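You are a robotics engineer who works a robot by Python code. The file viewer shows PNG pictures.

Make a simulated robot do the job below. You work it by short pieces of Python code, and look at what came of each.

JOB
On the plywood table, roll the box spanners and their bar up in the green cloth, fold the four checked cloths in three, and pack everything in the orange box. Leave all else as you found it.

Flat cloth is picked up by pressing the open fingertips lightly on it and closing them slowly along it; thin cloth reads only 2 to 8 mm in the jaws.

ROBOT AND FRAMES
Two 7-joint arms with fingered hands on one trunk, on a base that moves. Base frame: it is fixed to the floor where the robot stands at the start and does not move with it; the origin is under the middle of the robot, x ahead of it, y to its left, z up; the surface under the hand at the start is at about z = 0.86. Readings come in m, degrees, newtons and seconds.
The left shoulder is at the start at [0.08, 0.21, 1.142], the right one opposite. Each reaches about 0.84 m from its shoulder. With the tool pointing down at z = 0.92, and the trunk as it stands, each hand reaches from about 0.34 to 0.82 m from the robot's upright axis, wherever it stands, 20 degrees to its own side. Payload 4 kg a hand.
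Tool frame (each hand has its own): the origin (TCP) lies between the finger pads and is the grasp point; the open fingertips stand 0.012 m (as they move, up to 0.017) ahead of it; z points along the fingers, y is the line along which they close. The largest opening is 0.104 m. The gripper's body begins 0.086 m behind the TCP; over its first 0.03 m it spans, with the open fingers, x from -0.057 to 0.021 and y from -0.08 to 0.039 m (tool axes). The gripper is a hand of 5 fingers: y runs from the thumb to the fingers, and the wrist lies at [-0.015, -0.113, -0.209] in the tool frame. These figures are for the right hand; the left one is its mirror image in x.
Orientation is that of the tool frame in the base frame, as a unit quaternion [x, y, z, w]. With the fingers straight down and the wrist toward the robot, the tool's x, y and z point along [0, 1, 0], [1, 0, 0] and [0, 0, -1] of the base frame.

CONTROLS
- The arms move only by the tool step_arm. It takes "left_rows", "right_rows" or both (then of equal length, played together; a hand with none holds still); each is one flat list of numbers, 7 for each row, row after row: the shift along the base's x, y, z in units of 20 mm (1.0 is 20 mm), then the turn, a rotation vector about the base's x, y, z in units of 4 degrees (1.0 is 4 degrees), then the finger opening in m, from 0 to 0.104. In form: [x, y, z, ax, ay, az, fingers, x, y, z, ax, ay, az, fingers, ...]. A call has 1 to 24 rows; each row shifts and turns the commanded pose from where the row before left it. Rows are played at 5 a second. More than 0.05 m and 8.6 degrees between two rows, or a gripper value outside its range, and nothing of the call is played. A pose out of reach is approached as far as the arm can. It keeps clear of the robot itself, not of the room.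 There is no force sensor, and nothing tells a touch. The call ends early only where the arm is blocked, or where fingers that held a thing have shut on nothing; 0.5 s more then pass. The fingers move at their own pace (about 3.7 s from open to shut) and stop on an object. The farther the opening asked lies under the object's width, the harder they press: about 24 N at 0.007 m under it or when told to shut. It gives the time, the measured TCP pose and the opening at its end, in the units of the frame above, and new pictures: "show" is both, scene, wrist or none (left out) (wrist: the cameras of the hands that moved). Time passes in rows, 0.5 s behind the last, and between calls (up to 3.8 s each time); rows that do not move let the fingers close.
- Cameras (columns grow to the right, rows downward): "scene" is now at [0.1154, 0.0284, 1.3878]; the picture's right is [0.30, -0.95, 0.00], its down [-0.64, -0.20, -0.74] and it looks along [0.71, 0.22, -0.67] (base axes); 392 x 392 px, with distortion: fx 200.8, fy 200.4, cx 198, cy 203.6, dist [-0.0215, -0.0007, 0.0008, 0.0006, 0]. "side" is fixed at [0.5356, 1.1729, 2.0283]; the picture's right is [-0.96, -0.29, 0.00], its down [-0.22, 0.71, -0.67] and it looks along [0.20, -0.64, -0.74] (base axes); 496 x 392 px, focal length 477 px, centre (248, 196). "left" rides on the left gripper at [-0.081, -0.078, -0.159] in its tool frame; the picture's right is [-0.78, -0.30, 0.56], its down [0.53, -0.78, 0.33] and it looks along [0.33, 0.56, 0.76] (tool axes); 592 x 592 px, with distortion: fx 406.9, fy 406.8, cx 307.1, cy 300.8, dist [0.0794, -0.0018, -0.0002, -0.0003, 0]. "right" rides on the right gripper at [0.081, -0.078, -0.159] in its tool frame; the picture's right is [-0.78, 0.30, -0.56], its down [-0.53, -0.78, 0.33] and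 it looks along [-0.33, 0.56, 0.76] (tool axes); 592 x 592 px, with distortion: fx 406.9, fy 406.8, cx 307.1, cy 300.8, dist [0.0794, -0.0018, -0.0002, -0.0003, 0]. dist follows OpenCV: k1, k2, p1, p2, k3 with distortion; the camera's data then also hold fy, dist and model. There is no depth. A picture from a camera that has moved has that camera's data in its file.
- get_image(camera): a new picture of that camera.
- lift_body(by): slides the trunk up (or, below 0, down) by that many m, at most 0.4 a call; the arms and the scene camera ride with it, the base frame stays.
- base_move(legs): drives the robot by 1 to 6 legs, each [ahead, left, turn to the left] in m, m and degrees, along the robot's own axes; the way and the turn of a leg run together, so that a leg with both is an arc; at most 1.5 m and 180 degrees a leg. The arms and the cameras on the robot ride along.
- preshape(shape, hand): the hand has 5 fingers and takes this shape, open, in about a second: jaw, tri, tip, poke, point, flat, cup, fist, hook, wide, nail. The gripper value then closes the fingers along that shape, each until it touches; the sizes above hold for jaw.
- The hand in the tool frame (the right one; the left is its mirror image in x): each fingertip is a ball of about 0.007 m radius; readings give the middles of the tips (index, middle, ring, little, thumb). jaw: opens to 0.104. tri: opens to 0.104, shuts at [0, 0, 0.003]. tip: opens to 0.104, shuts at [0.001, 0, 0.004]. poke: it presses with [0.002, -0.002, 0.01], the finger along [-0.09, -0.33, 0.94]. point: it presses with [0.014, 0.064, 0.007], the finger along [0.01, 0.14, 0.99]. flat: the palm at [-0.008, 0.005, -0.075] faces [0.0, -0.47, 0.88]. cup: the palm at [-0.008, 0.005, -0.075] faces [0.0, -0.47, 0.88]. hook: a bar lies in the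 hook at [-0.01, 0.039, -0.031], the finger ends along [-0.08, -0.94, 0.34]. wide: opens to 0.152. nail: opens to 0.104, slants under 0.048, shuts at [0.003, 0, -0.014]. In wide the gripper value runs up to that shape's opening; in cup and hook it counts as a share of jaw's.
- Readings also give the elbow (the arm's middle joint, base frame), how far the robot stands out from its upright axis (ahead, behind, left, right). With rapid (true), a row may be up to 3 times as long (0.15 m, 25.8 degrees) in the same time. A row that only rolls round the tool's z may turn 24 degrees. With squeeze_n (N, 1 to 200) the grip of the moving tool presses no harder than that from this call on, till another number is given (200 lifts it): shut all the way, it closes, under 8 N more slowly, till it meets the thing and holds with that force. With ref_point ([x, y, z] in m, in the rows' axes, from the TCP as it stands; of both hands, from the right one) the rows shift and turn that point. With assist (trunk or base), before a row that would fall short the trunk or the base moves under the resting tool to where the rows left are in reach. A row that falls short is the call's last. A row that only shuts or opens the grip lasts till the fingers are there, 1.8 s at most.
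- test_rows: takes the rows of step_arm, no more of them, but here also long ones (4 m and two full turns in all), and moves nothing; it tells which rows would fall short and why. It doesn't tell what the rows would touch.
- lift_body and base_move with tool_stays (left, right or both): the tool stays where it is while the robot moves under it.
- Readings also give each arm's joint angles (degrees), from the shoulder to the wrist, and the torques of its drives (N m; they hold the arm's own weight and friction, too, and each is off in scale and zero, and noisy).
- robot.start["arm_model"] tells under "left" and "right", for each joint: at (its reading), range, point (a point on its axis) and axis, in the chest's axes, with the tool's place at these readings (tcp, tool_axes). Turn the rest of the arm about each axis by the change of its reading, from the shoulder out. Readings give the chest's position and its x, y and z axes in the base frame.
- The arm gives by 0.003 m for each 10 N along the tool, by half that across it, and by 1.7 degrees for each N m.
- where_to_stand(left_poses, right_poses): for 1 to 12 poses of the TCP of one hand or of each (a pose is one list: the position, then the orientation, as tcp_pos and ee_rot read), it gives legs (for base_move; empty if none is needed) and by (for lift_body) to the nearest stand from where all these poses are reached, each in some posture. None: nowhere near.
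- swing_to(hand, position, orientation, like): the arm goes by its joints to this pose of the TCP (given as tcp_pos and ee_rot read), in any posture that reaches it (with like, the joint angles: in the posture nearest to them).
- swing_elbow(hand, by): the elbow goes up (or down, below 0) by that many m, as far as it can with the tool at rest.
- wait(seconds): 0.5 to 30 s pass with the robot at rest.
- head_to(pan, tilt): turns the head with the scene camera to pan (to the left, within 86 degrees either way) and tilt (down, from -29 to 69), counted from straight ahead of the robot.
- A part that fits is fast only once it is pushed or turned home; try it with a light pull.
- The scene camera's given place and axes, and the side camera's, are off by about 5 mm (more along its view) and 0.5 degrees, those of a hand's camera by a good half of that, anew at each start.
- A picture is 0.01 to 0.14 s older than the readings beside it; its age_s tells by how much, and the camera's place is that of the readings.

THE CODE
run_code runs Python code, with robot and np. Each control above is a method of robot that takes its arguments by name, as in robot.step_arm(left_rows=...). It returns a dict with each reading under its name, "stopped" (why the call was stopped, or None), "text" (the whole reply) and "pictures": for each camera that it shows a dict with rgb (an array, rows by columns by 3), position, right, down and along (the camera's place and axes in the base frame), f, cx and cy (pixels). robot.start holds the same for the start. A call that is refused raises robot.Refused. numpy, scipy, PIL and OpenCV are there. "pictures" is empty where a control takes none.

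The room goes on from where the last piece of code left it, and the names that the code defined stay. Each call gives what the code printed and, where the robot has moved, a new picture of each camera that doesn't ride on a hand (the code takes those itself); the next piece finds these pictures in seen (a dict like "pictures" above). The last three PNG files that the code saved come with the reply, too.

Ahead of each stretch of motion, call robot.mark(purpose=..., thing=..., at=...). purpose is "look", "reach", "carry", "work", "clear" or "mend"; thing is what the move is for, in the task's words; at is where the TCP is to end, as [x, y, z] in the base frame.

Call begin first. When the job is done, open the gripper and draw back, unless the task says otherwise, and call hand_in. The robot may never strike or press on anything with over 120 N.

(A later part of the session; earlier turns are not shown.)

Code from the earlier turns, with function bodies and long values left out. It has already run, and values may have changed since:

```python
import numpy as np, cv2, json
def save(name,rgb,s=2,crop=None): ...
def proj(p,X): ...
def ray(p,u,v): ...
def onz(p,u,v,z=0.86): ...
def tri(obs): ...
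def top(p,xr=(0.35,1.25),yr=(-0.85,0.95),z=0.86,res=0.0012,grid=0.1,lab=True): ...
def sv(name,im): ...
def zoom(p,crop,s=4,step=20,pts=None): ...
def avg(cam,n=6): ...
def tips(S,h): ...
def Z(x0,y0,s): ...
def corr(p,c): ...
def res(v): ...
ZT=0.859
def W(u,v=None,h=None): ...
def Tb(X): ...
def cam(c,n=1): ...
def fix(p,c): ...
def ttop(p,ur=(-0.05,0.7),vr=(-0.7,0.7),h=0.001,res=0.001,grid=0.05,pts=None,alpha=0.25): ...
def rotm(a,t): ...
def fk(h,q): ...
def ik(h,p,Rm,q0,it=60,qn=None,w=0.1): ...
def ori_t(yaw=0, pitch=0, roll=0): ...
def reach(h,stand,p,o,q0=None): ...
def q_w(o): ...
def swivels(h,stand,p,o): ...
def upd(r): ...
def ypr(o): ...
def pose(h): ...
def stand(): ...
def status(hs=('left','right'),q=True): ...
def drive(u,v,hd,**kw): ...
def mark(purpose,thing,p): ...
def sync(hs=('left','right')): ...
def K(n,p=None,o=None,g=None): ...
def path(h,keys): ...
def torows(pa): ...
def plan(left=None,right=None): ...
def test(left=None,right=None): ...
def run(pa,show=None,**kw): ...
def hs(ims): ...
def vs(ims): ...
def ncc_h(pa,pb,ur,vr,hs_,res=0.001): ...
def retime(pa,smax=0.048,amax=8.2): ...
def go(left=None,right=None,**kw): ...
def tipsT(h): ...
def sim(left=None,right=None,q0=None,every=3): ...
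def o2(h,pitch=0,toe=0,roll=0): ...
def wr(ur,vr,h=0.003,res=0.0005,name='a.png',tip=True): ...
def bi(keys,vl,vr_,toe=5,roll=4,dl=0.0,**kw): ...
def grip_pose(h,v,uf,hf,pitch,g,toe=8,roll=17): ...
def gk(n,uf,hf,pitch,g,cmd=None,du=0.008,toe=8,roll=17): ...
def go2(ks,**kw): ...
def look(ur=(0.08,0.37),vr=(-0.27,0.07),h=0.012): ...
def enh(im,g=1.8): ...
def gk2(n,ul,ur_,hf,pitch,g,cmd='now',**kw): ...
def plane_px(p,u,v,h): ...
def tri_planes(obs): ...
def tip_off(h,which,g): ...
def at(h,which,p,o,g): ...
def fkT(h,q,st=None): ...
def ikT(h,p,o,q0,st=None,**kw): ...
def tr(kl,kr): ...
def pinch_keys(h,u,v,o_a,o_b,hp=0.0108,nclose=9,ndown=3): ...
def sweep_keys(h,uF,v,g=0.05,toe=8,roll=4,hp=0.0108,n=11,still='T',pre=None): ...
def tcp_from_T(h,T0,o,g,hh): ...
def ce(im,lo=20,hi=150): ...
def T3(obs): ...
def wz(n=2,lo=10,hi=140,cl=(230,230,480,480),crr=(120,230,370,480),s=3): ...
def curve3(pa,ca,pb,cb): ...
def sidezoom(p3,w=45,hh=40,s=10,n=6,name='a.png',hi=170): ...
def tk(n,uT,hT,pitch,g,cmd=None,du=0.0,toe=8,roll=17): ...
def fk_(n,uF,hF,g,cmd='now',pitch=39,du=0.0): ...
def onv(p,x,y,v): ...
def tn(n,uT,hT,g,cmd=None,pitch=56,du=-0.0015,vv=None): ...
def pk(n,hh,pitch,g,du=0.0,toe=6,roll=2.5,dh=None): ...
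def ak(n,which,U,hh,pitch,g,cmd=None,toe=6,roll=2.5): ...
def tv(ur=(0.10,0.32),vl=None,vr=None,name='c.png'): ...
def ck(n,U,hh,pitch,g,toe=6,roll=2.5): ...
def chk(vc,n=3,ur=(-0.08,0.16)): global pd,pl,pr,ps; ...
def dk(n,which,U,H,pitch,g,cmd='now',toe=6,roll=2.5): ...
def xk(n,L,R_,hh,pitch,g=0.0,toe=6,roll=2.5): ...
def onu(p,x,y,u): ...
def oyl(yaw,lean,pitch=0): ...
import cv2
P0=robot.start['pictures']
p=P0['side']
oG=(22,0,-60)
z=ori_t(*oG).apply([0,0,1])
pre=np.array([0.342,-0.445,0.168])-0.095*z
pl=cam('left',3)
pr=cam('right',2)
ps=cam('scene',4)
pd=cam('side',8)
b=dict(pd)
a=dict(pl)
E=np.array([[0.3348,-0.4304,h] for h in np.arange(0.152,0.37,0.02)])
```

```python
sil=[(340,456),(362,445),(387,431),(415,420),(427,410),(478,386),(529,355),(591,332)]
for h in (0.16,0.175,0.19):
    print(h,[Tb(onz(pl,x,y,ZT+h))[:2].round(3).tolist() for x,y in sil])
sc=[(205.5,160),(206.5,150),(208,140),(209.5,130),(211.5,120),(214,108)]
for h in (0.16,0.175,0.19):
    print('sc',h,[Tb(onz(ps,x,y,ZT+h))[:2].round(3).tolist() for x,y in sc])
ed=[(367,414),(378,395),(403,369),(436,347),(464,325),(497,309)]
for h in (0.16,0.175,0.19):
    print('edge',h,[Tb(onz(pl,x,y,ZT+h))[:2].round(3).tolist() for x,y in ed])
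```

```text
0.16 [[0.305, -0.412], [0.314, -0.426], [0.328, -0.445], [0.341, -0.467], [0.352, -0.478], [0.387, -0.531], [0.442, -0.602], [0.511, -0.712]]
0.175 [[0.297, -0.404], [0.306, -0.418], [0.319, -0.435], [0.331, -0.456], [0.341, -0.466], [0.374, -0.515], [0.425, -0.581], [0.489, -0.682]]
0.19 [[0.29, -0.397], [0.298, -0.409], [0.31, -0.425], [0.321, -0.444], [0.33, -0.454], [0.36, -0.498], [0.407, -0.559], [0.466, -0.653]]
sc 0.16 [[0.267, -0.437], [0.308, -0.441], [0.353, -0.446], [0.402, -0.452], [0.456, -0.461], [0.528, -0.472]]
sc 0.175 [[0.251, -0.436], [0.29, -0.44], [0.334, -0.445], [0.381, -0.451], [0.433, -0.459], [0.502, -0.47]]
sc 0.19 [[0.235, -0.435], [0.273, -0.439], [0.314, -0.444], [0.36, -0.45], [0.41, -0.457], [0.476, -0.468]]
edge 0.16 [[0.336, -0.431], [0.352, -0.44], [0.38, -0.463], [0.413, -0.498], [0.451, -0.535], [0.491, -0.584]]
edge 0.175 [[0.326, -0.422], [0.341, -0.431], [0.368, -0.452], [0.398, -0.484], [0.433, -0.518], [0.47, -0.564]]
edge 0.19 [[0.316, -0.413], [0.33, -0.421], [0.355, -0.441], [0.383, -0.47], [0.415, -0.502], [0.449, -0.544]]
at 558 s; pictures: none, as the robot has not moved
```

```python
oG=(22,0,-60); g=0.028
p1=at('left','T',(0.319,-0.411,0.188),oG,g); p2=at('left','T',(0.335,-0.451,0.172),oG,g); print(p1,p2)
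mark('reach','brown checked cloth',p2)
go([K(3,p1,oG,g),K(4,p2,oG,g)],None)
pl=cam('left',3); ps=cam('scene',4); pr=cam('right',2)
a=dict(pl); a['rgb']=ce(pl['rgb'],10,220)
b=dict(ps); b['rgb']=ce(ps['rgb'],10,200)
sv('a.png',hs([zoom(a,(200,220,500,520),2.6,50),zoom(b,(175,90,240,190),7,10)]))
```

```text
[ 0.3374976  -0.40072437  0.1895    ] [ 0.3534976  -0.44072437  0.1735    ]
left at [ 0.3536 -0.441   0.1733] [ 22.   -0.1 -60. ] err mm [ 0.1 -0.2 -0.2] deg 0.1 open 0.0293 q [28, 53, -66, 97, 23, -53, 101] elb [ 0.02 -0.08  0.14]
at 561 s; pictures: scene, side, a.png
```

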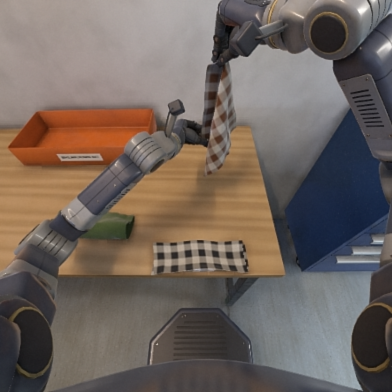

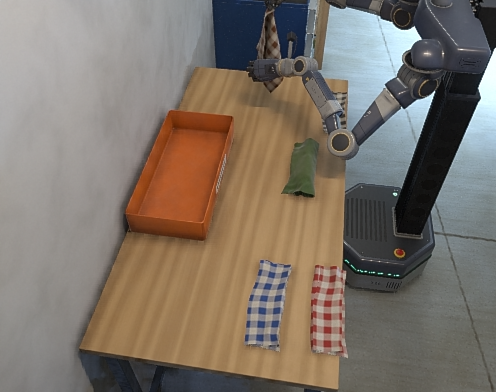

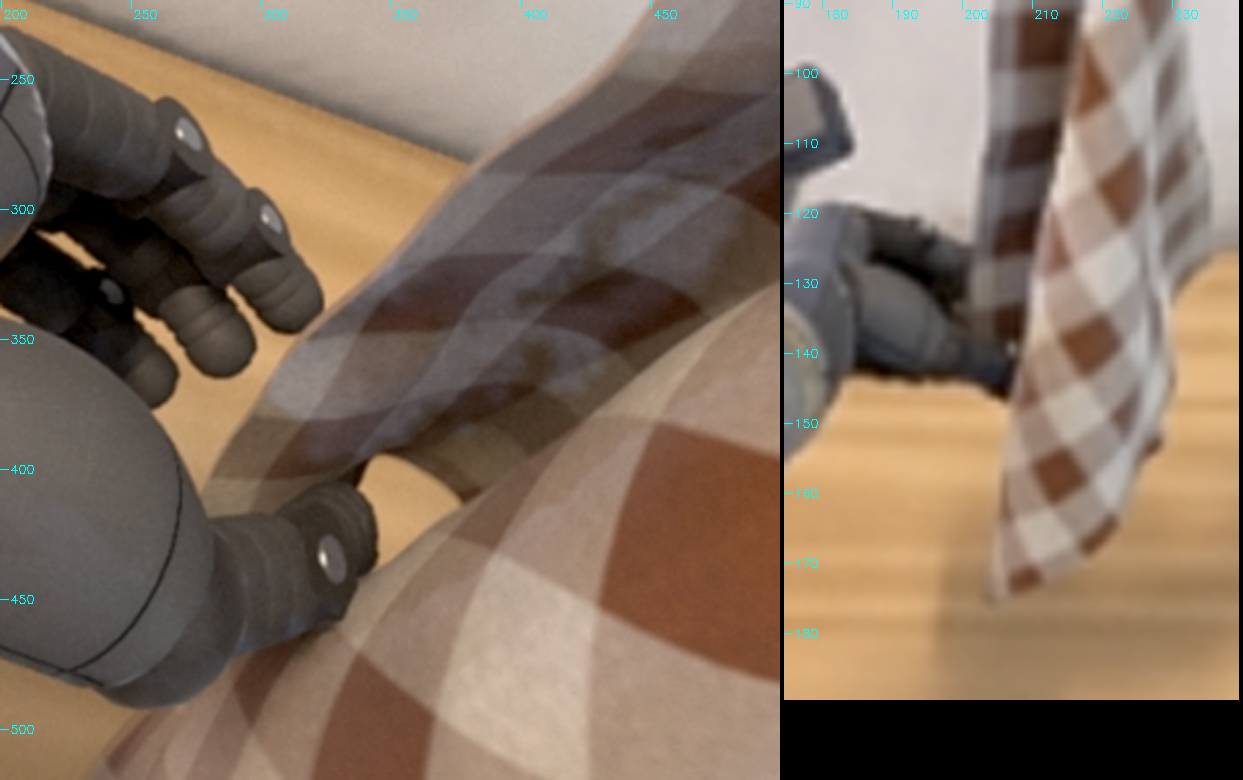

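```python
p3=at('left','T',(0.338,-0.450,0.1725),oG,0.0)
mark('work','brown checked cloth',p3)
go([K(5,p3,oG,0.0),K(2,p3,oG,0.0)],None,squeeze_n=14)
pl=cam('left',2)
a=dict(pl); a['rgb']=ce(pl['rgb'],10,220)
sv('a.png',zoom(a,(200,220,500,520),2.6,50))
# plan the stretch
oL=(-8,38,-12); oR=(12,36,12)
kl=[K(5,(0.37,-0.36,0.205),(12,10,-48),0.0),K(7,(0.46,-0.325,0.27),oL,0.0)]
kr=[K(5,(0.36,-0.485,0.35),(27,35,2),0.0),K(7,(0.46,-0.525,0.27),oR,0.0)]
sim(kl,kr,every=3)
```

```text
left at [ 0.3434 -0.4449  0.1744] [ 22.   -0.1 -60. ] err mm [-0.1  0.   0.4] deg 0.1 open 0.0 q [28, 52, -66, 99, 22, -55, 102] elb [ 0.02 -0.08  0.13]
left 0 [ 0.34 -0.44  0.17] [ 28  53 -66  97  22 -53 101] e 0.000 elb [ 0.02 -0.09  0.14] wr [ 0.17 -0.31  0.27]
left 3 [ 0.36 -0.4   0.19] [ 36  60 -68  96  37 -50  86] e 0.000 elb [ 0.02 -0.05  0.17] wr [ 0.19 -0.26  0.29]
left 6 [ 0.38 -0.35  0.21] [ 40  71 -69  90  51 -47  67] e 0.000 elb [ 0.02 -0.02  0.22] wr [ 0.21 -0.22  0.32]
left 9 [ 0.43 -0.34  0.25] [ 36  80 -71  82  49 -42  53] e 0.000 elb [ 0.04 -0.02  0.27] wr [ 0.24 -0.23  0.36]
left 12 [ 0.46 -0.32  0.27] [ 34  82 -73  78  39 -37  50] e 0.000 elb [ 0.05 -0.03  0.28] wr [ 0.26 -0.24  0.36]
right 0 [ 0.32 -0.46  0.39] [ 30  87 -48  97  55 -69  24] e 0.000 elb [ 0.08 -0.79  0.3 ] wr [ 0.14 -0.58  0.5 ]
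right 3 [ 0.34 -0.47  0.37] [ 31  84 -49  95  54 -66  24] e 0.000 elb [ 0.07 -0.8   0.28] wr [ 0.16 -0.59  0.48]
right 6 [ 0.37 -0.49  0.34] [ 32  79 -51  91  51 -61  24] e 0.000 elb [ 0.06 -0.8   0.25] wr [ 0.19 -0.61  0.44]
right 9 [ 0.42 -0.51  0.3 ] [ 31  73 -52  83  46 -53  24] e 0.000 elb [ 0.06 -0.79  0.22] wr [ 0.24 -0.62  0.4 ]
right 12 [ 0.46 -0.52  0.27] [ 29  71 -52  77  44 -46  23] e 0.000 elb [ 0.06 -0.78  0.21] wr [ 0.27 -0.63  0.37]
at 563 s; pictures: scene, side, a.png
```

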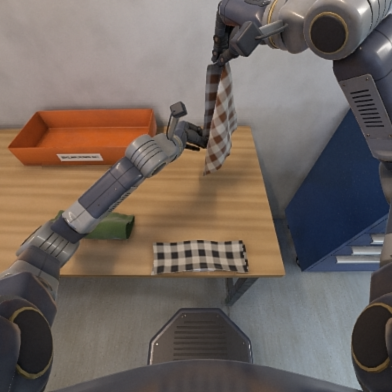

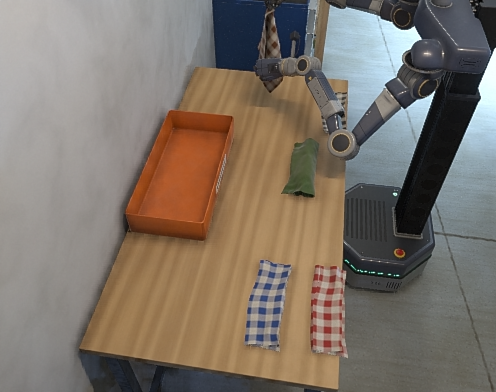

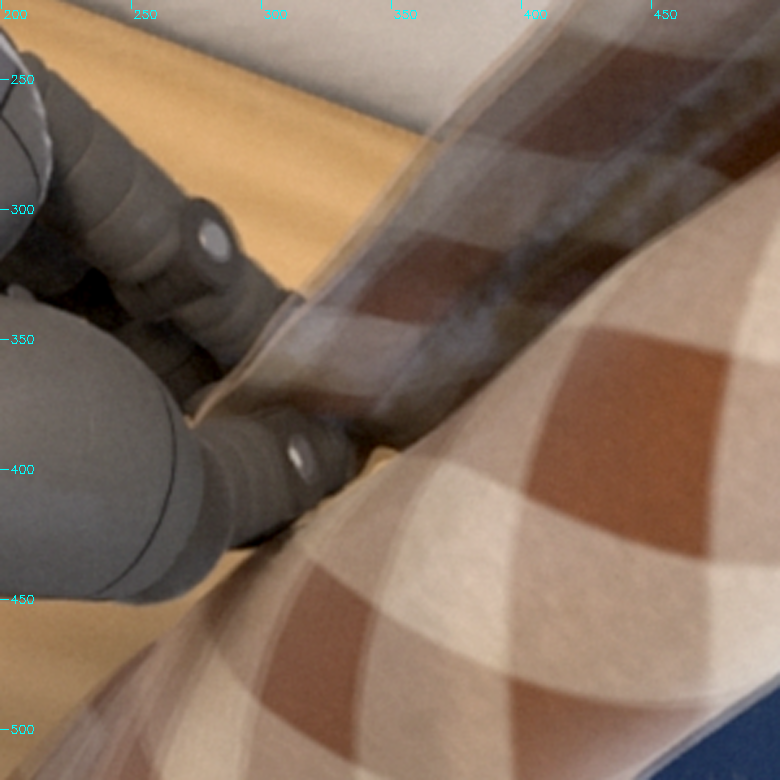

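```python
oL=(-6,38,-10); oR=(8,36,30)
kl=[K(5,(0.375,-0.365,0.225),(12,12,-46),0.0),K(8,(0.47,-0.335,0.285),oL,0.0)]
kr=[K(5,(0.36,-0.485,0.37),(26,35,7),0.0),K(8,(0.47,-0.533,0.285),oR,0.0)]
pa=plan(kl,kr); print(np.linalg.norm(pa['left'][:,:3]-pa['right'][:,:3],axis=1).round(3))
print(tr(kl,kr))
mark('work','brown checked cloth',(0.47,-0.43,0.285))
go(kl,kr)
pl=cam('left',2); pr=cam('right',2); ps=cam('scene',4); pd=cam('side',6)
sv('a.png',hs([pl['rgb'],pr['rgb']]))
a=dict(ps); a['rgb']=ce(ps['rgb'],10,200)
b=dict(pd); b['rgb']=ce(pd['rgb'],0,170)
sv('b.png',hs([zoom(a,(140,50,270,190),5,20),zoom(b,(200,10,290,130),6,20)]))
```

```text
[0.218 0.211 0.202 0.195 0.191 0.189 0.184 0.179 0.178 0.179 0.183 0.188 0.194 0.198]
(13, 'every row is in reach')
left at [ 0.4697 -0.335   0.2858] [ -5.9  37.9 -10.2] err mm [-0.3 -0.   0.8] deg 0.2 open 0.0 q [30, 85, -73, 78, 34, -43, 55] elb [ 0.07 -0.04  0.29]
right at [ 0.47   -0.5331  0.2844] [ 7.8 36.3 30.1] err mm [-0.  -0.1 -0.6] deg 0.3 open 0.0 q [30, 67, -43, 71, 65, -44, 9] elb [ 0.06 -0.77  0.19]
at 570 s; pictures: scene, side, a.png, b.png
```

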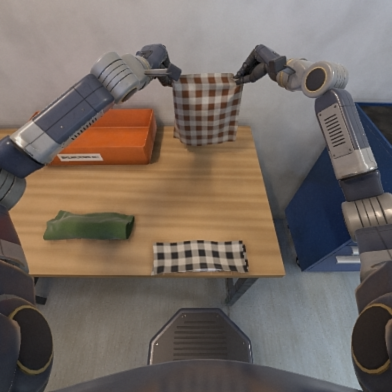

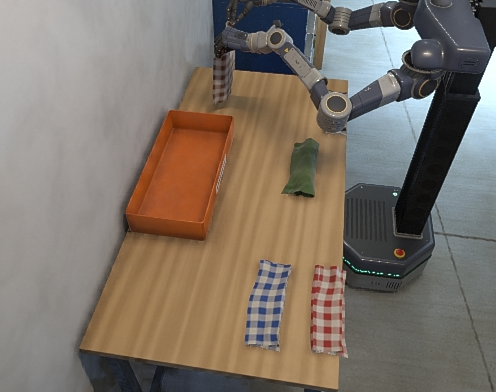

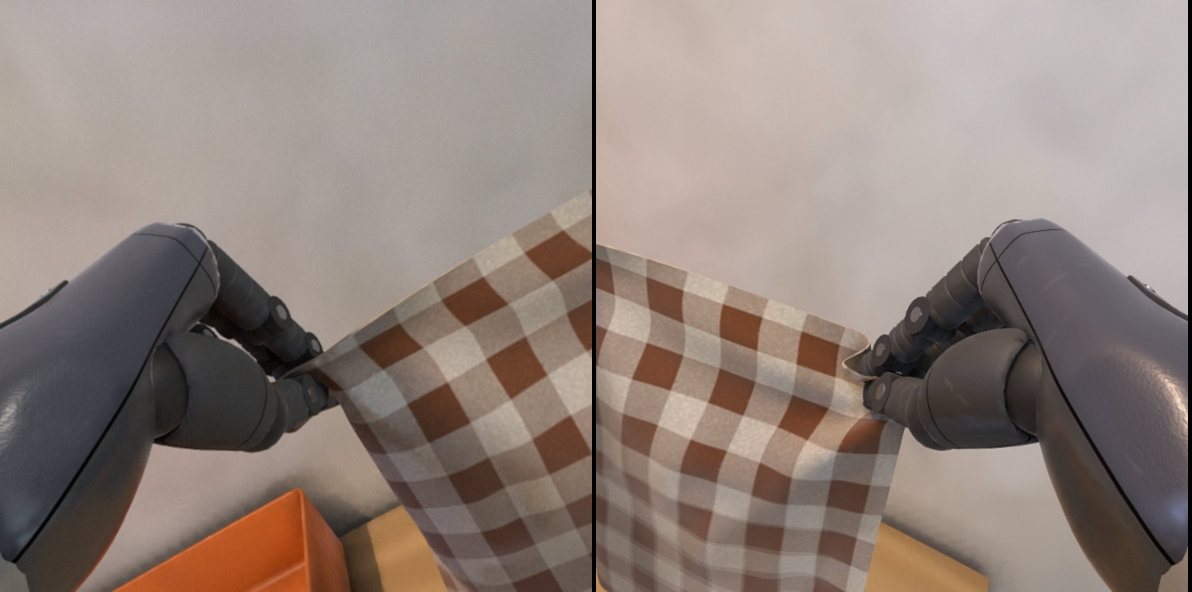

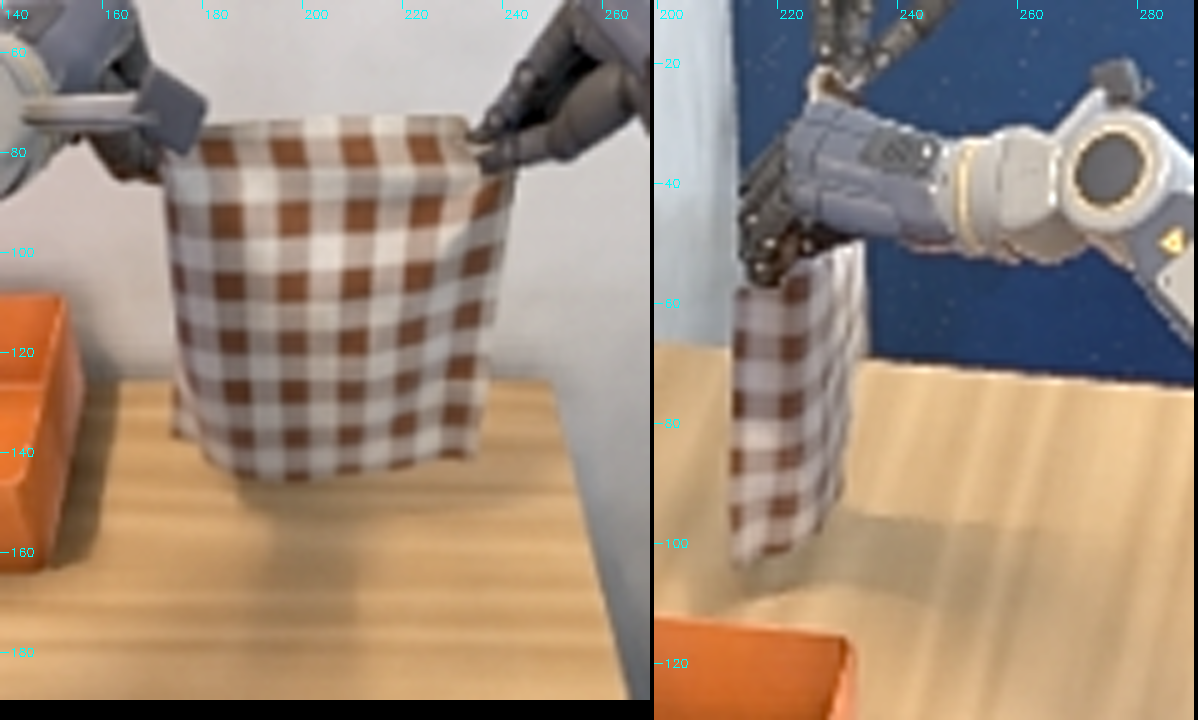

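```python
vL,vR=-0.332,-0.538
oL=(-6,40,-6); oR=(8,38,26)
way=[(3,0.495,0.262),(3,0.455,0.218),(4,0.365,0.135),(4,0.285,0.06),(3,0.245,0.027)]
kl=[K(n,(u,vL,h-0.003*(h<0.03)),oL,0.0) for n,u,h in way]; kr=[K(n,(u,vR,h),oR,0.0) for n,u,h in way]
sim(kl,kr,every=4); print(tr(kl,kr))
```

```text
left 0 [ 0.47 -0.34  0.28] [ 30  85 -73  76  35 -42  54] e 0.000 elb [ 0.07 -0.05  0.29] wr [ 0.26 -0.26  0.38]
left 4 [ 0.49 -0.33  0.25] [ 27  80 -75  74  23 -40  59] e 0.000 elb [ 0.07 -0.06  0.27] wr [ 0.27 -0.27  0.33]
left 8 [ 0.41 -0.33  0.18] [ 36  66 -79  92   6 -46  66] e 0.000 elb [ 0.03 -0.03  0.2 ] wr [ 0.2  -0.27  0.26]
left 12 [ 0.32 -0.33  0.1 ] [ 51  47 -93 106 -15 -47  69] e 0.000 elb [-0.06 -0.03  0.12] wr [ 0.11 -0.27  0.18]
left 16 [ 0.25 -0.33  0.03] [  73   34 -116  111  -36  -42   74] e 0.000 elb [-0.15 -0.04  0.08] wr [ 0.04 -0.27  0.12]
left 17 [ 0.24 -0.33  0.02] [  76   34 -120  111  -39  -41   76] e 0.000 elb [-0.16 -0.04  0.08] wr [ 0.03 -0.27  0.11]
right 0 [ 0.47 -0.53  0.28] [ 28  68 -43  68  66 -43   8] e 0.000 elb [ 0.06 -0.77  0.2 ] wr [ 0.29 -0.68  0.36]
right 4 [ 0.49 -0.54  0.25] [ 27  65 -45  66  62 -37   4] e 0.000 elb [ 0.05 -0.77  0.18] wr [ 0.3  -0.67  0.32]
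right 8 [ 0.41 -0.54  0.18] [ 38  47 -50  86  53 -37   7] e 0.000 elb [-0.02 -0.77  0.11] wr [ 0.23 -0.67  0.25]
right 12 [ 0.32 -0.54  0.1 ] [ 55  23 -60 100  51 -37  -7] e 0.000 elb [-0.13 -0.73  0.04] wr [ 0.14 -0.67  0.17]
right 16 [ 0.25 -0.54  0.03] [ 78  -9 -62 106  57 -51 -45] e 0.000 elb [-0.21 -0.58  0.03] wr [ 0.07 -0.67  0.11]
right 17 [ 0.24 -0.54  0.03] [ 78 -13 -59 106  57 -54 -49] e 0.000 elb [-0.21 -0.56  0.03] wr [ 0.06 -0.67  0.1 ]
(17, 'every row is in reach')
at 570 s; pictures: scene, side
```

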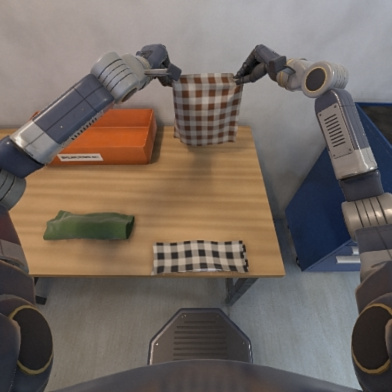

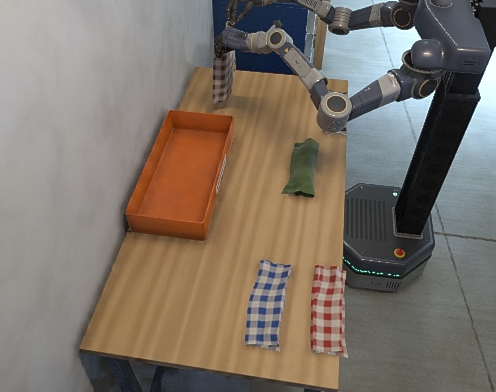

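```python
oL=(-6,38,-6); oR=(8,35,26)
way=[(3,0.495,0.262),(3,0.458,0.216),(5,0.35,0.122)]
kl=[K(n,(u,vL,h),oL,0.0) for n,u,h in way]; kr=[K(n,(u,vR,h),oR,0.0) for n,u,h in way]
mark('carry','brown checked cloth',(0.245,-0.435,0.026))
go(kl,kr)
pl=cam('left',1); pr=cam('right',1); ps=cam('scene',3); pd=cam('side',4)
sv('a.png',hs([pl['rgb'],pr['rgb']]))
a=dict(ps); a['rgb']=ce(ps['rgb'],10,200)
b=dict(pd); b['rgb']=ce(pd['rgb'],0,170)
sv('b.png',hs([zoom(a,(140,90,280,220),5,20),zoom(b,(200,40,300,140),6,20)]))
```

```text
left at [ 0.35   -0.3321  0.1219] [-5.8 38.2 -6. ] err mm [-0.  -0.1 -0.1] deg 0.3 open 0.0 q [45, 55, -88, 105, -5, -51, 68] elb [-0.02 -0.02  0.15]
right at [ 0.3504 -0.5377  0.1222] [ 7.9 35.4 26.3] err mm [0.4 0.3 0.2] deg 0.5 open 0.0 q [50, 33, -58, 98, 49, -40, 5] elb [-0.08 -0.76  0.07]
at 573 s; pictures: scene, side, a.png, b.png
```

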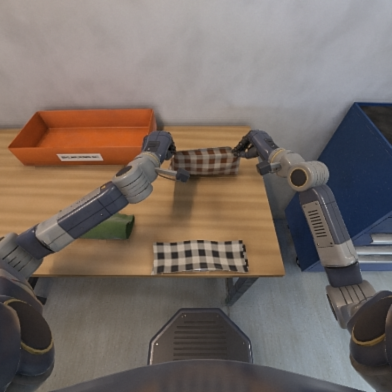

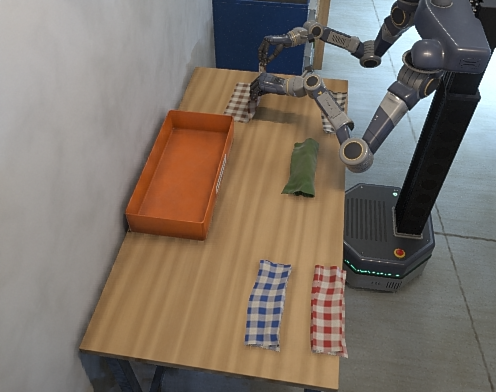

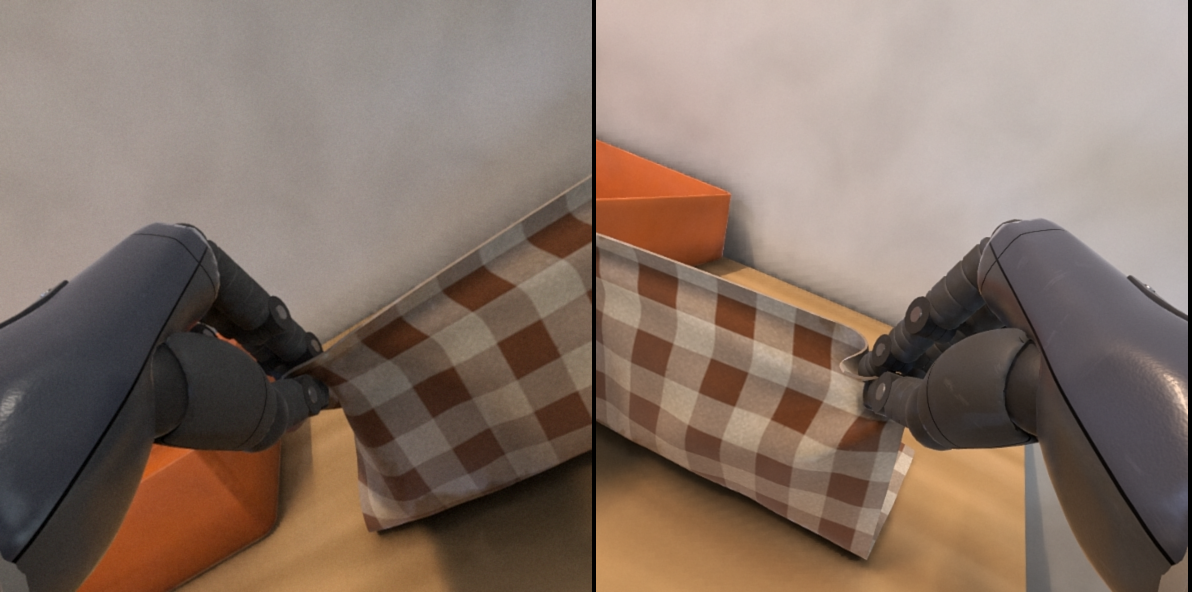

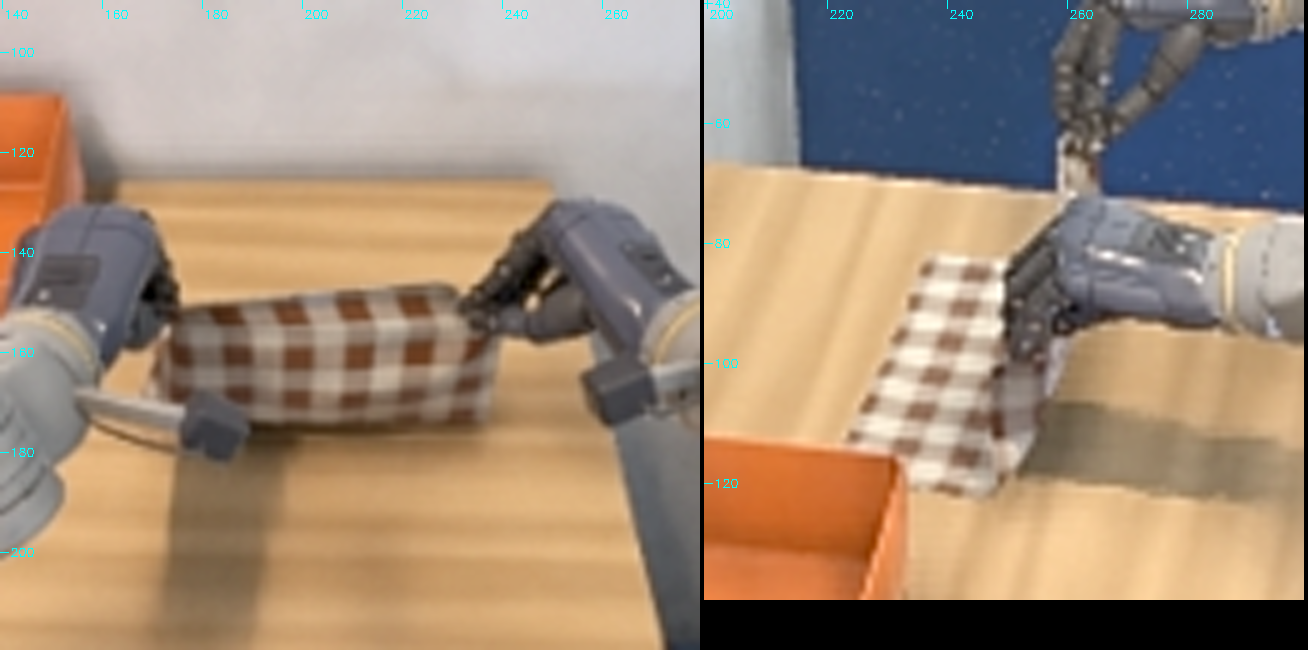

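```python
oL=(-6,37,-6); oR=(8,33,24)
kl=[K(4,(0.272,vL,0.052),oL,0.0),K(3,(0.236,vL,0.021),oL,0.0)]; kr=[K(4,(0.280,vR,0.054),oR,0.0),K(3,(0.248,vR,0.025),oR,0.0)]
go(kl,kr)
pl=cam('left',1); pr=cam('right',1); ps=cam('scene',3); pd=cam('side',4)
sv('a.png',hs([pl['rgb'],pr['rgb']]))
sv('b.png',hs([ttop(ps,(0.15,0.55),(-0.65,-0.25),0.002,0.0007,0.05,alpha=0.2),ttop(pd,(0.15,0.55),(-0.65,-0.25),0.002,0.0007,0.05,alpha=0.2)]))
print(tipsT('right').round(3),tipsT('left').round(3))
```

```text
left at [ 0.2357 -0.3312  0.0209] [-5.5 37.2 -6.2] err mm [-0.3  0.8 -0.1] deg 0.4 open 0.0 q [74, 38, -122, 114, -36, -47, 78] elb [-0.14 -0.02  0.09]
right at [ 0.2476 -0.5372  0.0253] [ 7.9 33.2 24.3] err mm [-0.4  0.8  0.3] deg 0.3 open 0.0 q [75, -11, -59, 109, 49, -54, -39] elb [-0.21 -0.57  0.03]
[[ 0.246 -0.528  0.026]
 [ 0.253 -0.546  0.017]
 [ 0.258 -0.561  0.015]
 [ 0.259 -0.581  0.021]
 [ 0.243 -0.535  0.019]] [[ 0.238 -0.338  0.019]
 [ 0.241 -0.322  0.017]
 [ 0.24  -0.304  0.018]
 [ 0.236 -0.289  0.027]
 [ 0.233 -0.329  0.015]]
at 575 s; pictures: scene, side, a.png, b.png
```

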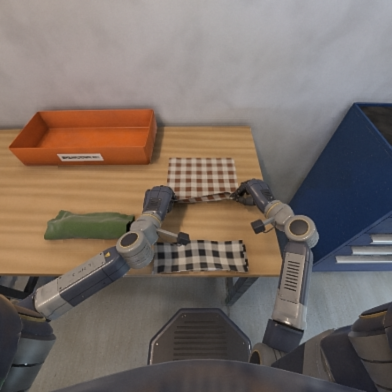

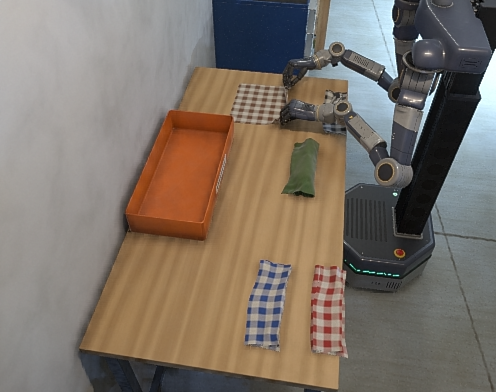

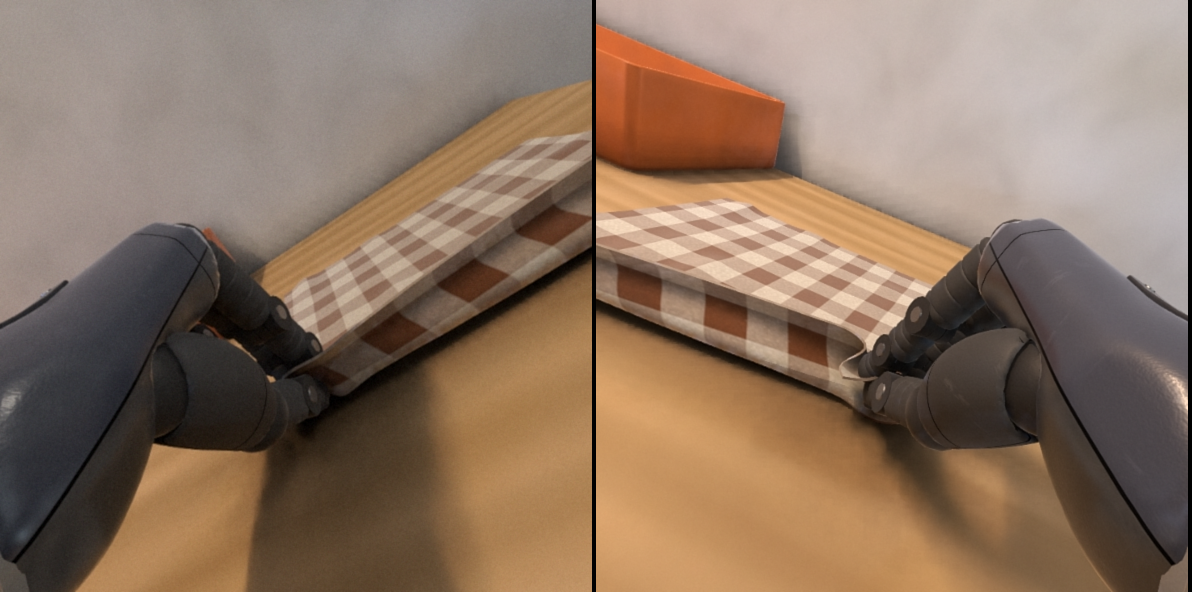

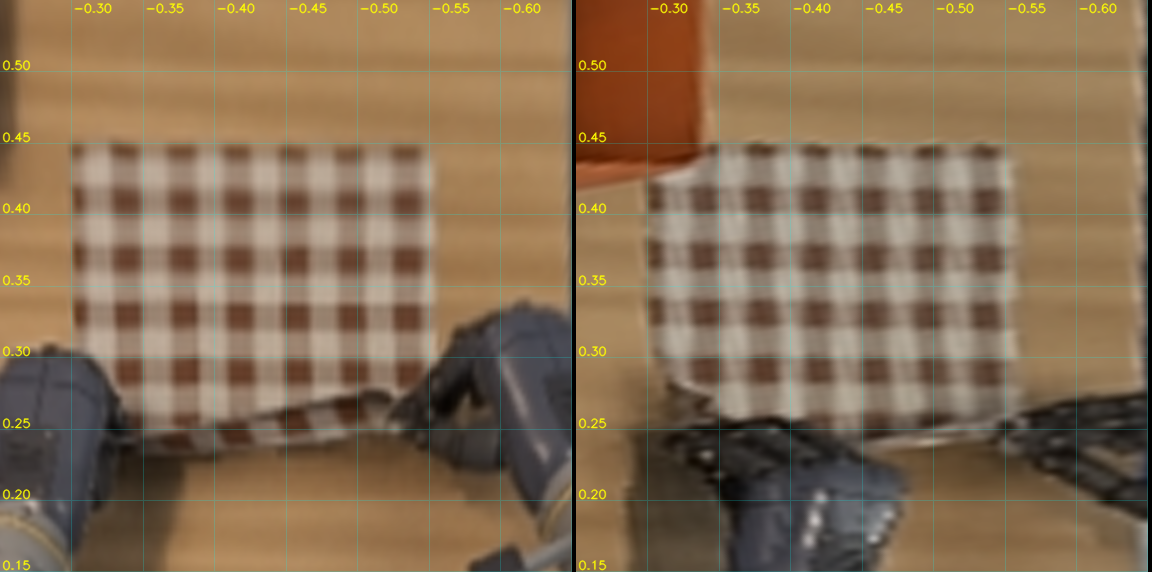

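```python
oL=(-6,37,-6); oR=(8,33,22)
kl=[K(4,(0.206,vL+0.002,0.017),oL,0.0)]; kr=[K(4,(0.216,vR-0.001,0.021),oR,0.0)]
print(tr(kl,kr))
go(kl,kr)
pl=cam('left',1); pr=cam('right',1); ps=cam('scene',3); pd=cam('side',4)
sv('a.png',hs([pl['rgb'],pr['rgb']]))
sv('b.png',hs([ttop(ps,(0.12,0.52),(-0.65,-0.25),0.002,0.0007,0.05,alpha=0.2),ttop(pd,(0.12,0.52),(-0.65,-0.25),0.002,0.0007,0.05,alpha=0.2)]))
print(tipsT('right').round(3),tipsT('left').round(3))
```

```text
(4, 'every row is in reach')
left at [ 0.2053 -0.3295  0.0174] [-5.6 37.1 -6.3] err mm [-0.7  0.5  0.4] deg 0.4 open 0.0 q [80, 39, -132, 118, -42, -49, 82] elb [-0.16 -0.01  0.1 ]
right at [ 0.2158 -0.5376  0.0216] [ 8.1 33.  22.3] err mm [-0.2  1.4  0.6] deg 0.4 open 0.0 q [73, -22, -50, 114, 47, -60, -49] elb [-0.22 -0.52  0.05]
[[ 0.215 -0.529  0.022]
 [ 0.221 -0.547  0.014]
 [ 0.226 -0.562  0.012]
 [ 0.227 -0.581  0.019]
 [ 0.211 -0.535  0.016]] [[ 0.208 -0.336  0.015]
 [ 0.211 -0.321  0.014]
 [ 0.21  -0.302  0.015]
 [ 0.206 -0.287  0.024]
 [ 0.203 -0.327  0.011]]
at 576 s; pictures: scene, side, a.png, b.png
```

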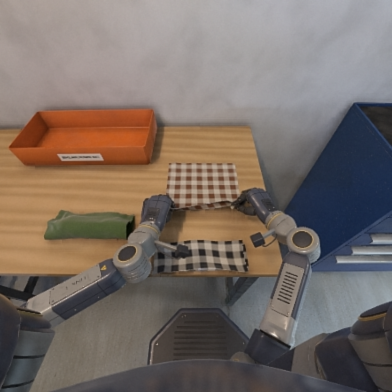

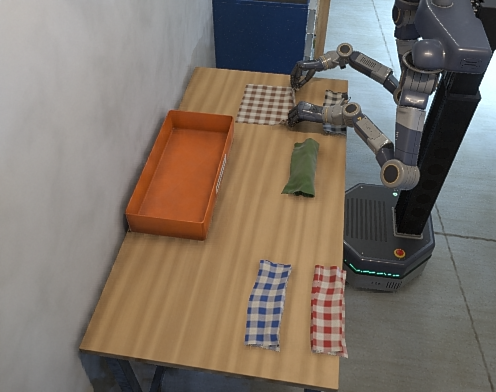

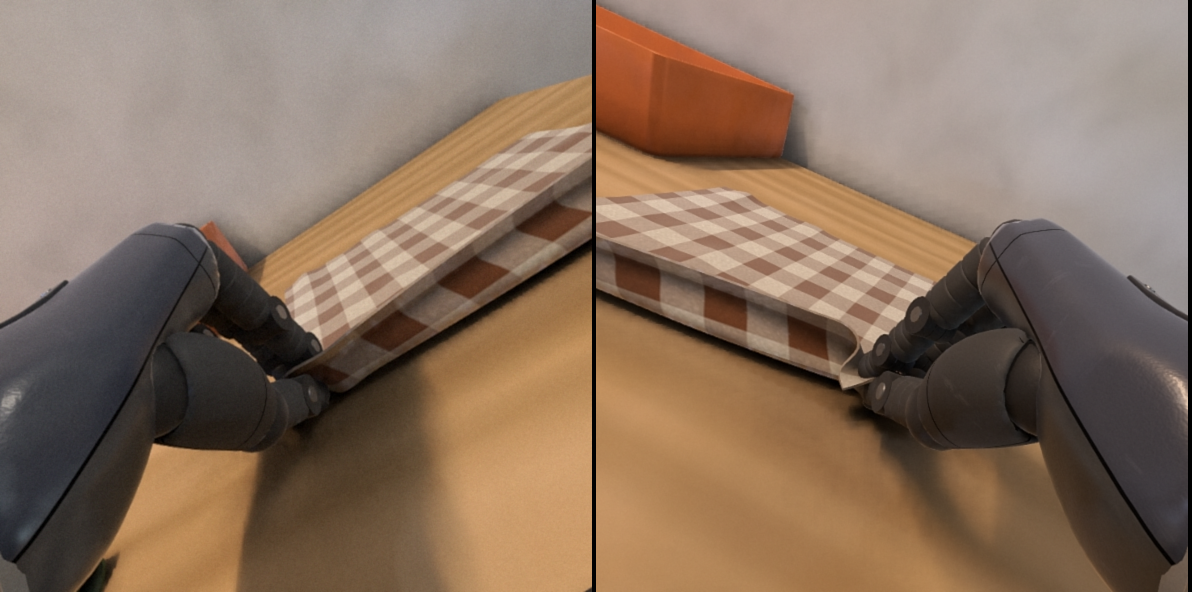

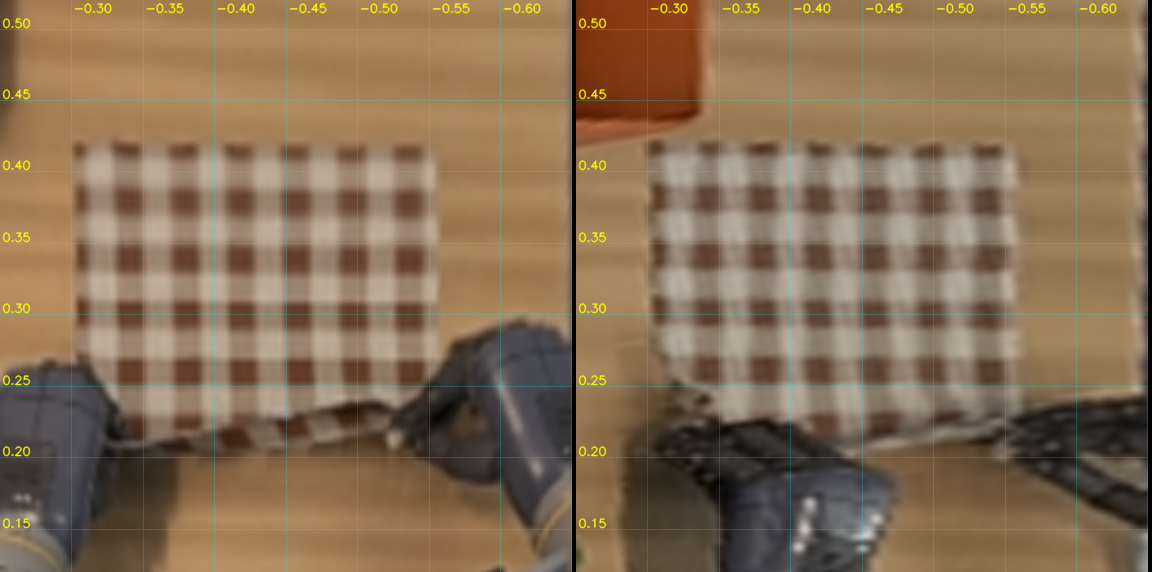

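```python
def rk(n,h,uT,hT,o,g,v):
    p=at(h,'T',(uT,v,hT),o,g); return K(n,p,o,(g,))
kl=[rk(3,'left',0.194,0.0105,(-6,34,-6),0.016,-0.326),rk(4,'left',0.158,0.012,(-6,28,-5),0.02,-0.322),rk(3,'left',0.150,0.05,(-6,20,-4),0.028,-0.322)]
kr=[rk(3,'right',0.202,0.014,(8,31,20),0.016,-0.537),rk(4,'right',0.164,0.014,(8,26,14),0.02,-0.545),rk(3,'right',0.155,0.05,(7,19,8),0.028,-0.545)]
print(tr(kl,kr))
mark('clear','brown checked cloth',(0.17,-0.435,0.06))
go(kl,kr)
pl=cam('left',1); pr=cam('right',1); ps=cam('scene',3); pd=cam('side',4)
sv('a.png',hs([pl['rgb'],pr['rgb']]))
sv('b.png',hs([ttop(ps,(0.08,0.48),(-0.65,-0.25),0.002,0.0007,0.05,alpha=0.2),ttop(pd,(0.08,0.48),(-0.65,-0.25),0.002,0.0007,0.05,alpha=0.2)]))
```

```text
(10, 'every row is in reach')
left at [ 0.1686 -0.3232  0.0597] [-6.1 19.9 -3.8] err mm [-0.   0.6 -0.3] deg 0.2 open 0.0293 q [66, 41, -110, 132, -5, -74, 58] elb [-0.11 -0.02  0.1 ]
right at [ 0.1743 -0.5429  0.0595] [ 6.9 19.   8.2] err mm [ 0.5  0.2 -0.1] deg 0.2 open 0.0272 q [76, -27, -69, 132, 4, -71, -26] elb [-0.23 -0.5   0.06]
at 579 s; pictures: scene, side, a.png, b.png
```

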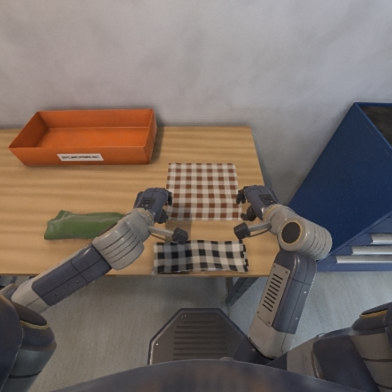

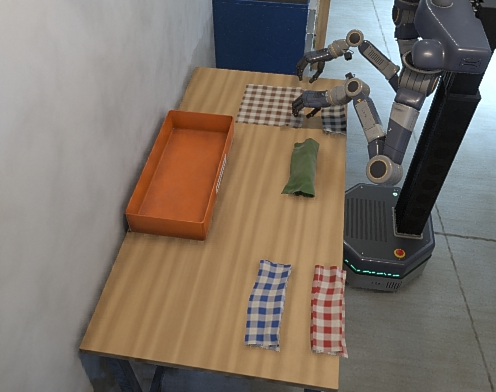

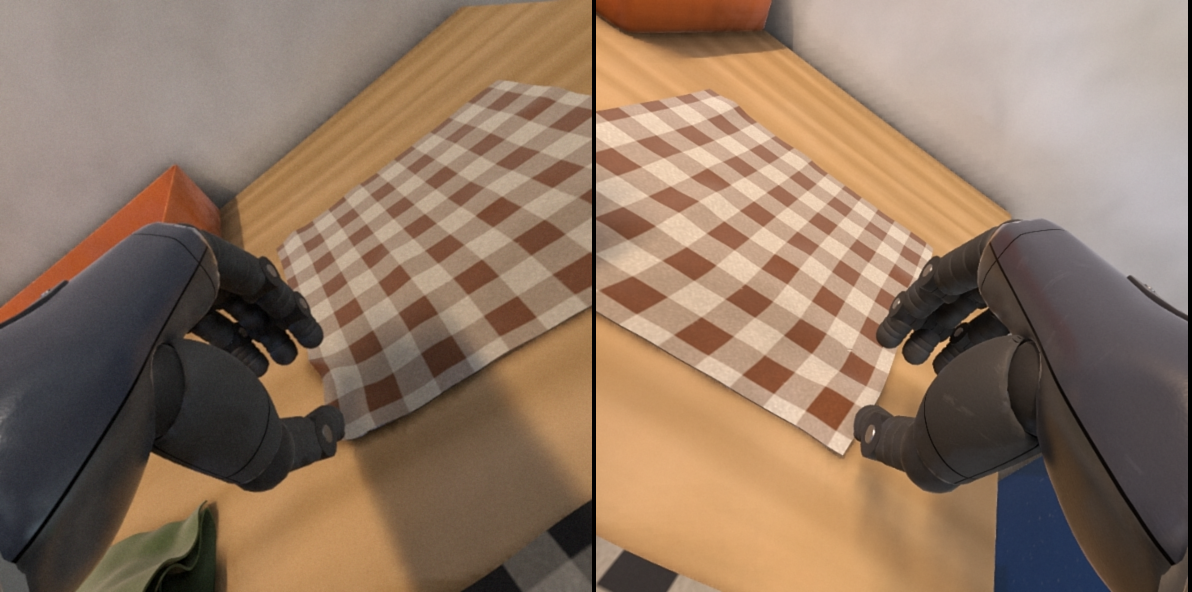

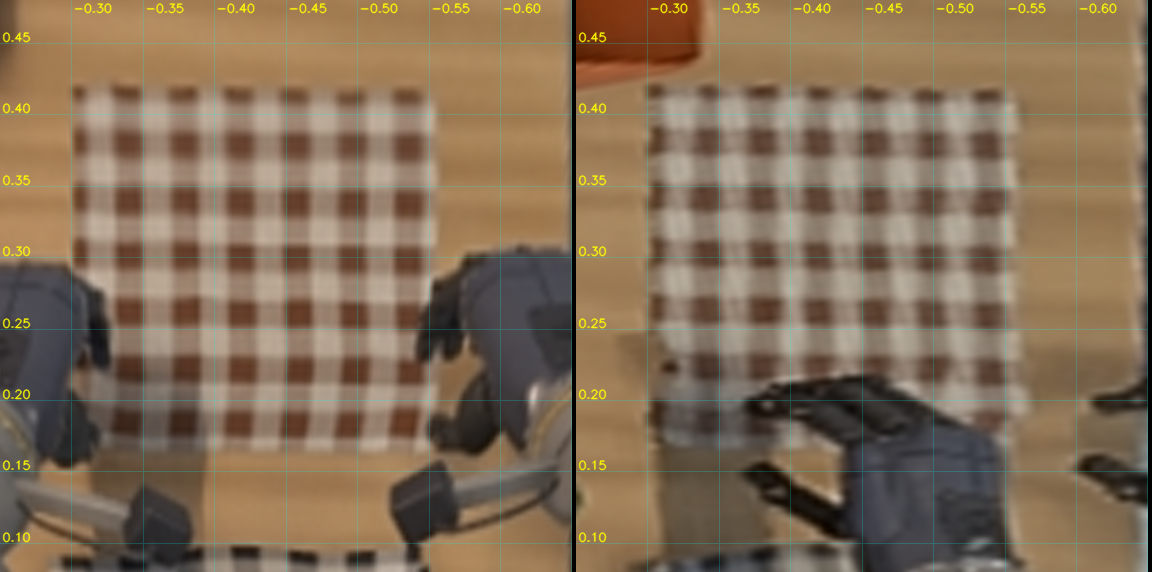

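```python
PL={'left':(0.333,-0.331),'right':(0.333,-0.528)}
U={'left':0.333,'right':0.333}
ks=[ck(6,0.325,0.05,5,0.028),ck(3,0.333,0.013,1.5,0.028),ck(4,0.319,0.098,12,0),ck(2,0.288,0.088,20,0),ck(2,0.248,0.057,31,0),ck(3,0.215,0.0185,40,0),ck(3,0.199,0.065,24,0.028)]
kl=[k['left'] for k in ks]; kr=[k['right'] for k in ks]
sim(kl,kr,every=4); print(tr(kl,kr))
sv('c.png',hs([ttop(pl,(0.14,0.44),(-0.58,-0.28),0.002,0.0005,0.02,alpha=0.2),ttop(pr,(0.14,0.44),(-0.58,-0.28),0.002,0.0005,0.02,alpha=0.2)]))
```

```text
left 0 [ 0.17 -0.32  0.06] [  66   41 -108  130   -3  -73   57] e 0.000 elb [-0.12 -0.02  0.1 ] wr [-0.   -0.28  0.22]
left 4 [ 0.28 -0.33  0.05] [ 39  51 -78 105  20 -75  48] e 0.000 elb [-0.02 -0.05  0.13] wr [ 0.13 -0.29  0.24]
left 8 [ 0.33 -0.33  0.02] [ 30  57 -73  85  30 -70  43] e 0.000 elb [ 0.02 -0.07  0.15] wr [ 0.21 -0.3   0.23]
left 12 [ 0.32 -0.33  0.08] [ 32  59 -71  95  28 -75  46] e 0.000 elb [ 0.03 -0.06  0.17] wr [ 0.18 -0.3   0.27]
left 16 [ 0.27 -0.33  0.07] [ 47  44 -89 114  -2 -68  54] e 0.000 elb [-0.05 -0.05  0.11] wr [ 0.08 -0.3   0.21]
left 20 [ 0.22 -0.33  0.02] [  77   33 -129  114  -47  -53   76] e 0.000 elb [-0.16 -0.04  0.08] wr [-0.   -0.3   0.11]
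left 23 [ 0.2  -0.33  0.06] [  61   29 -100  125  -11  -73   46] e 0.000 elb [-0.13 -0.07  0.06] wr [ 0.01 -0.3   0.21]
right 0 [ 0.17 -0.54  0.06] [ 78 -26 -72 131   3 -71 -25] e 0.000 elb [-0.23 -0.5   0.06] wr [ 0.01 -0.61  0.22]
right 4 [ 0.28 -0.53  0.05] [105 -56 -96 107 -25 -71 -42] e 0.090 elb [-0.13 -0.39  0.16] wr [ 0.12 -0.53  0.24]
right 8 [ 0.33 -0.53  0.02] [105 -64 -93  92 -37 -65 -44] e 0.179 elb [-0.13 -0.37  0.19] wr [ 0.15 -0.46  0.22]
right 12 [ 0.32 -0.53  0.08] [105 -64 -99 100 -36 -68 -44] e 0.147 elb [-0.13 -0.37  0.19] wr [ 0.14 -0.48  0.26]
right 16 [ 0.27 -0.53  0.07] [100 -54 -84 115 -10 -54 -51] e 0.000 elb [-0.16 -0.39  0.15] wr [ 0.08 -0.56  0.21]
right 20 [ 0.22 -0.53  0.02] [ 58 -36 -49 116  28 -24 -60] e 0.000 elb [-0.29 -0.48  0.09] wr [-0.   -0.56  0.11]
right 23 [ 0.2  -0.53  0.06] [ 84 -54 -72 127  -8 -54 -52] e 0.000 elb [-0.22 -0.39  0.15] wr [ 0.01 -0.56  0.21]
(23, 'every row is in reach')
at 579 s; pictures: scene, side, c.png
```

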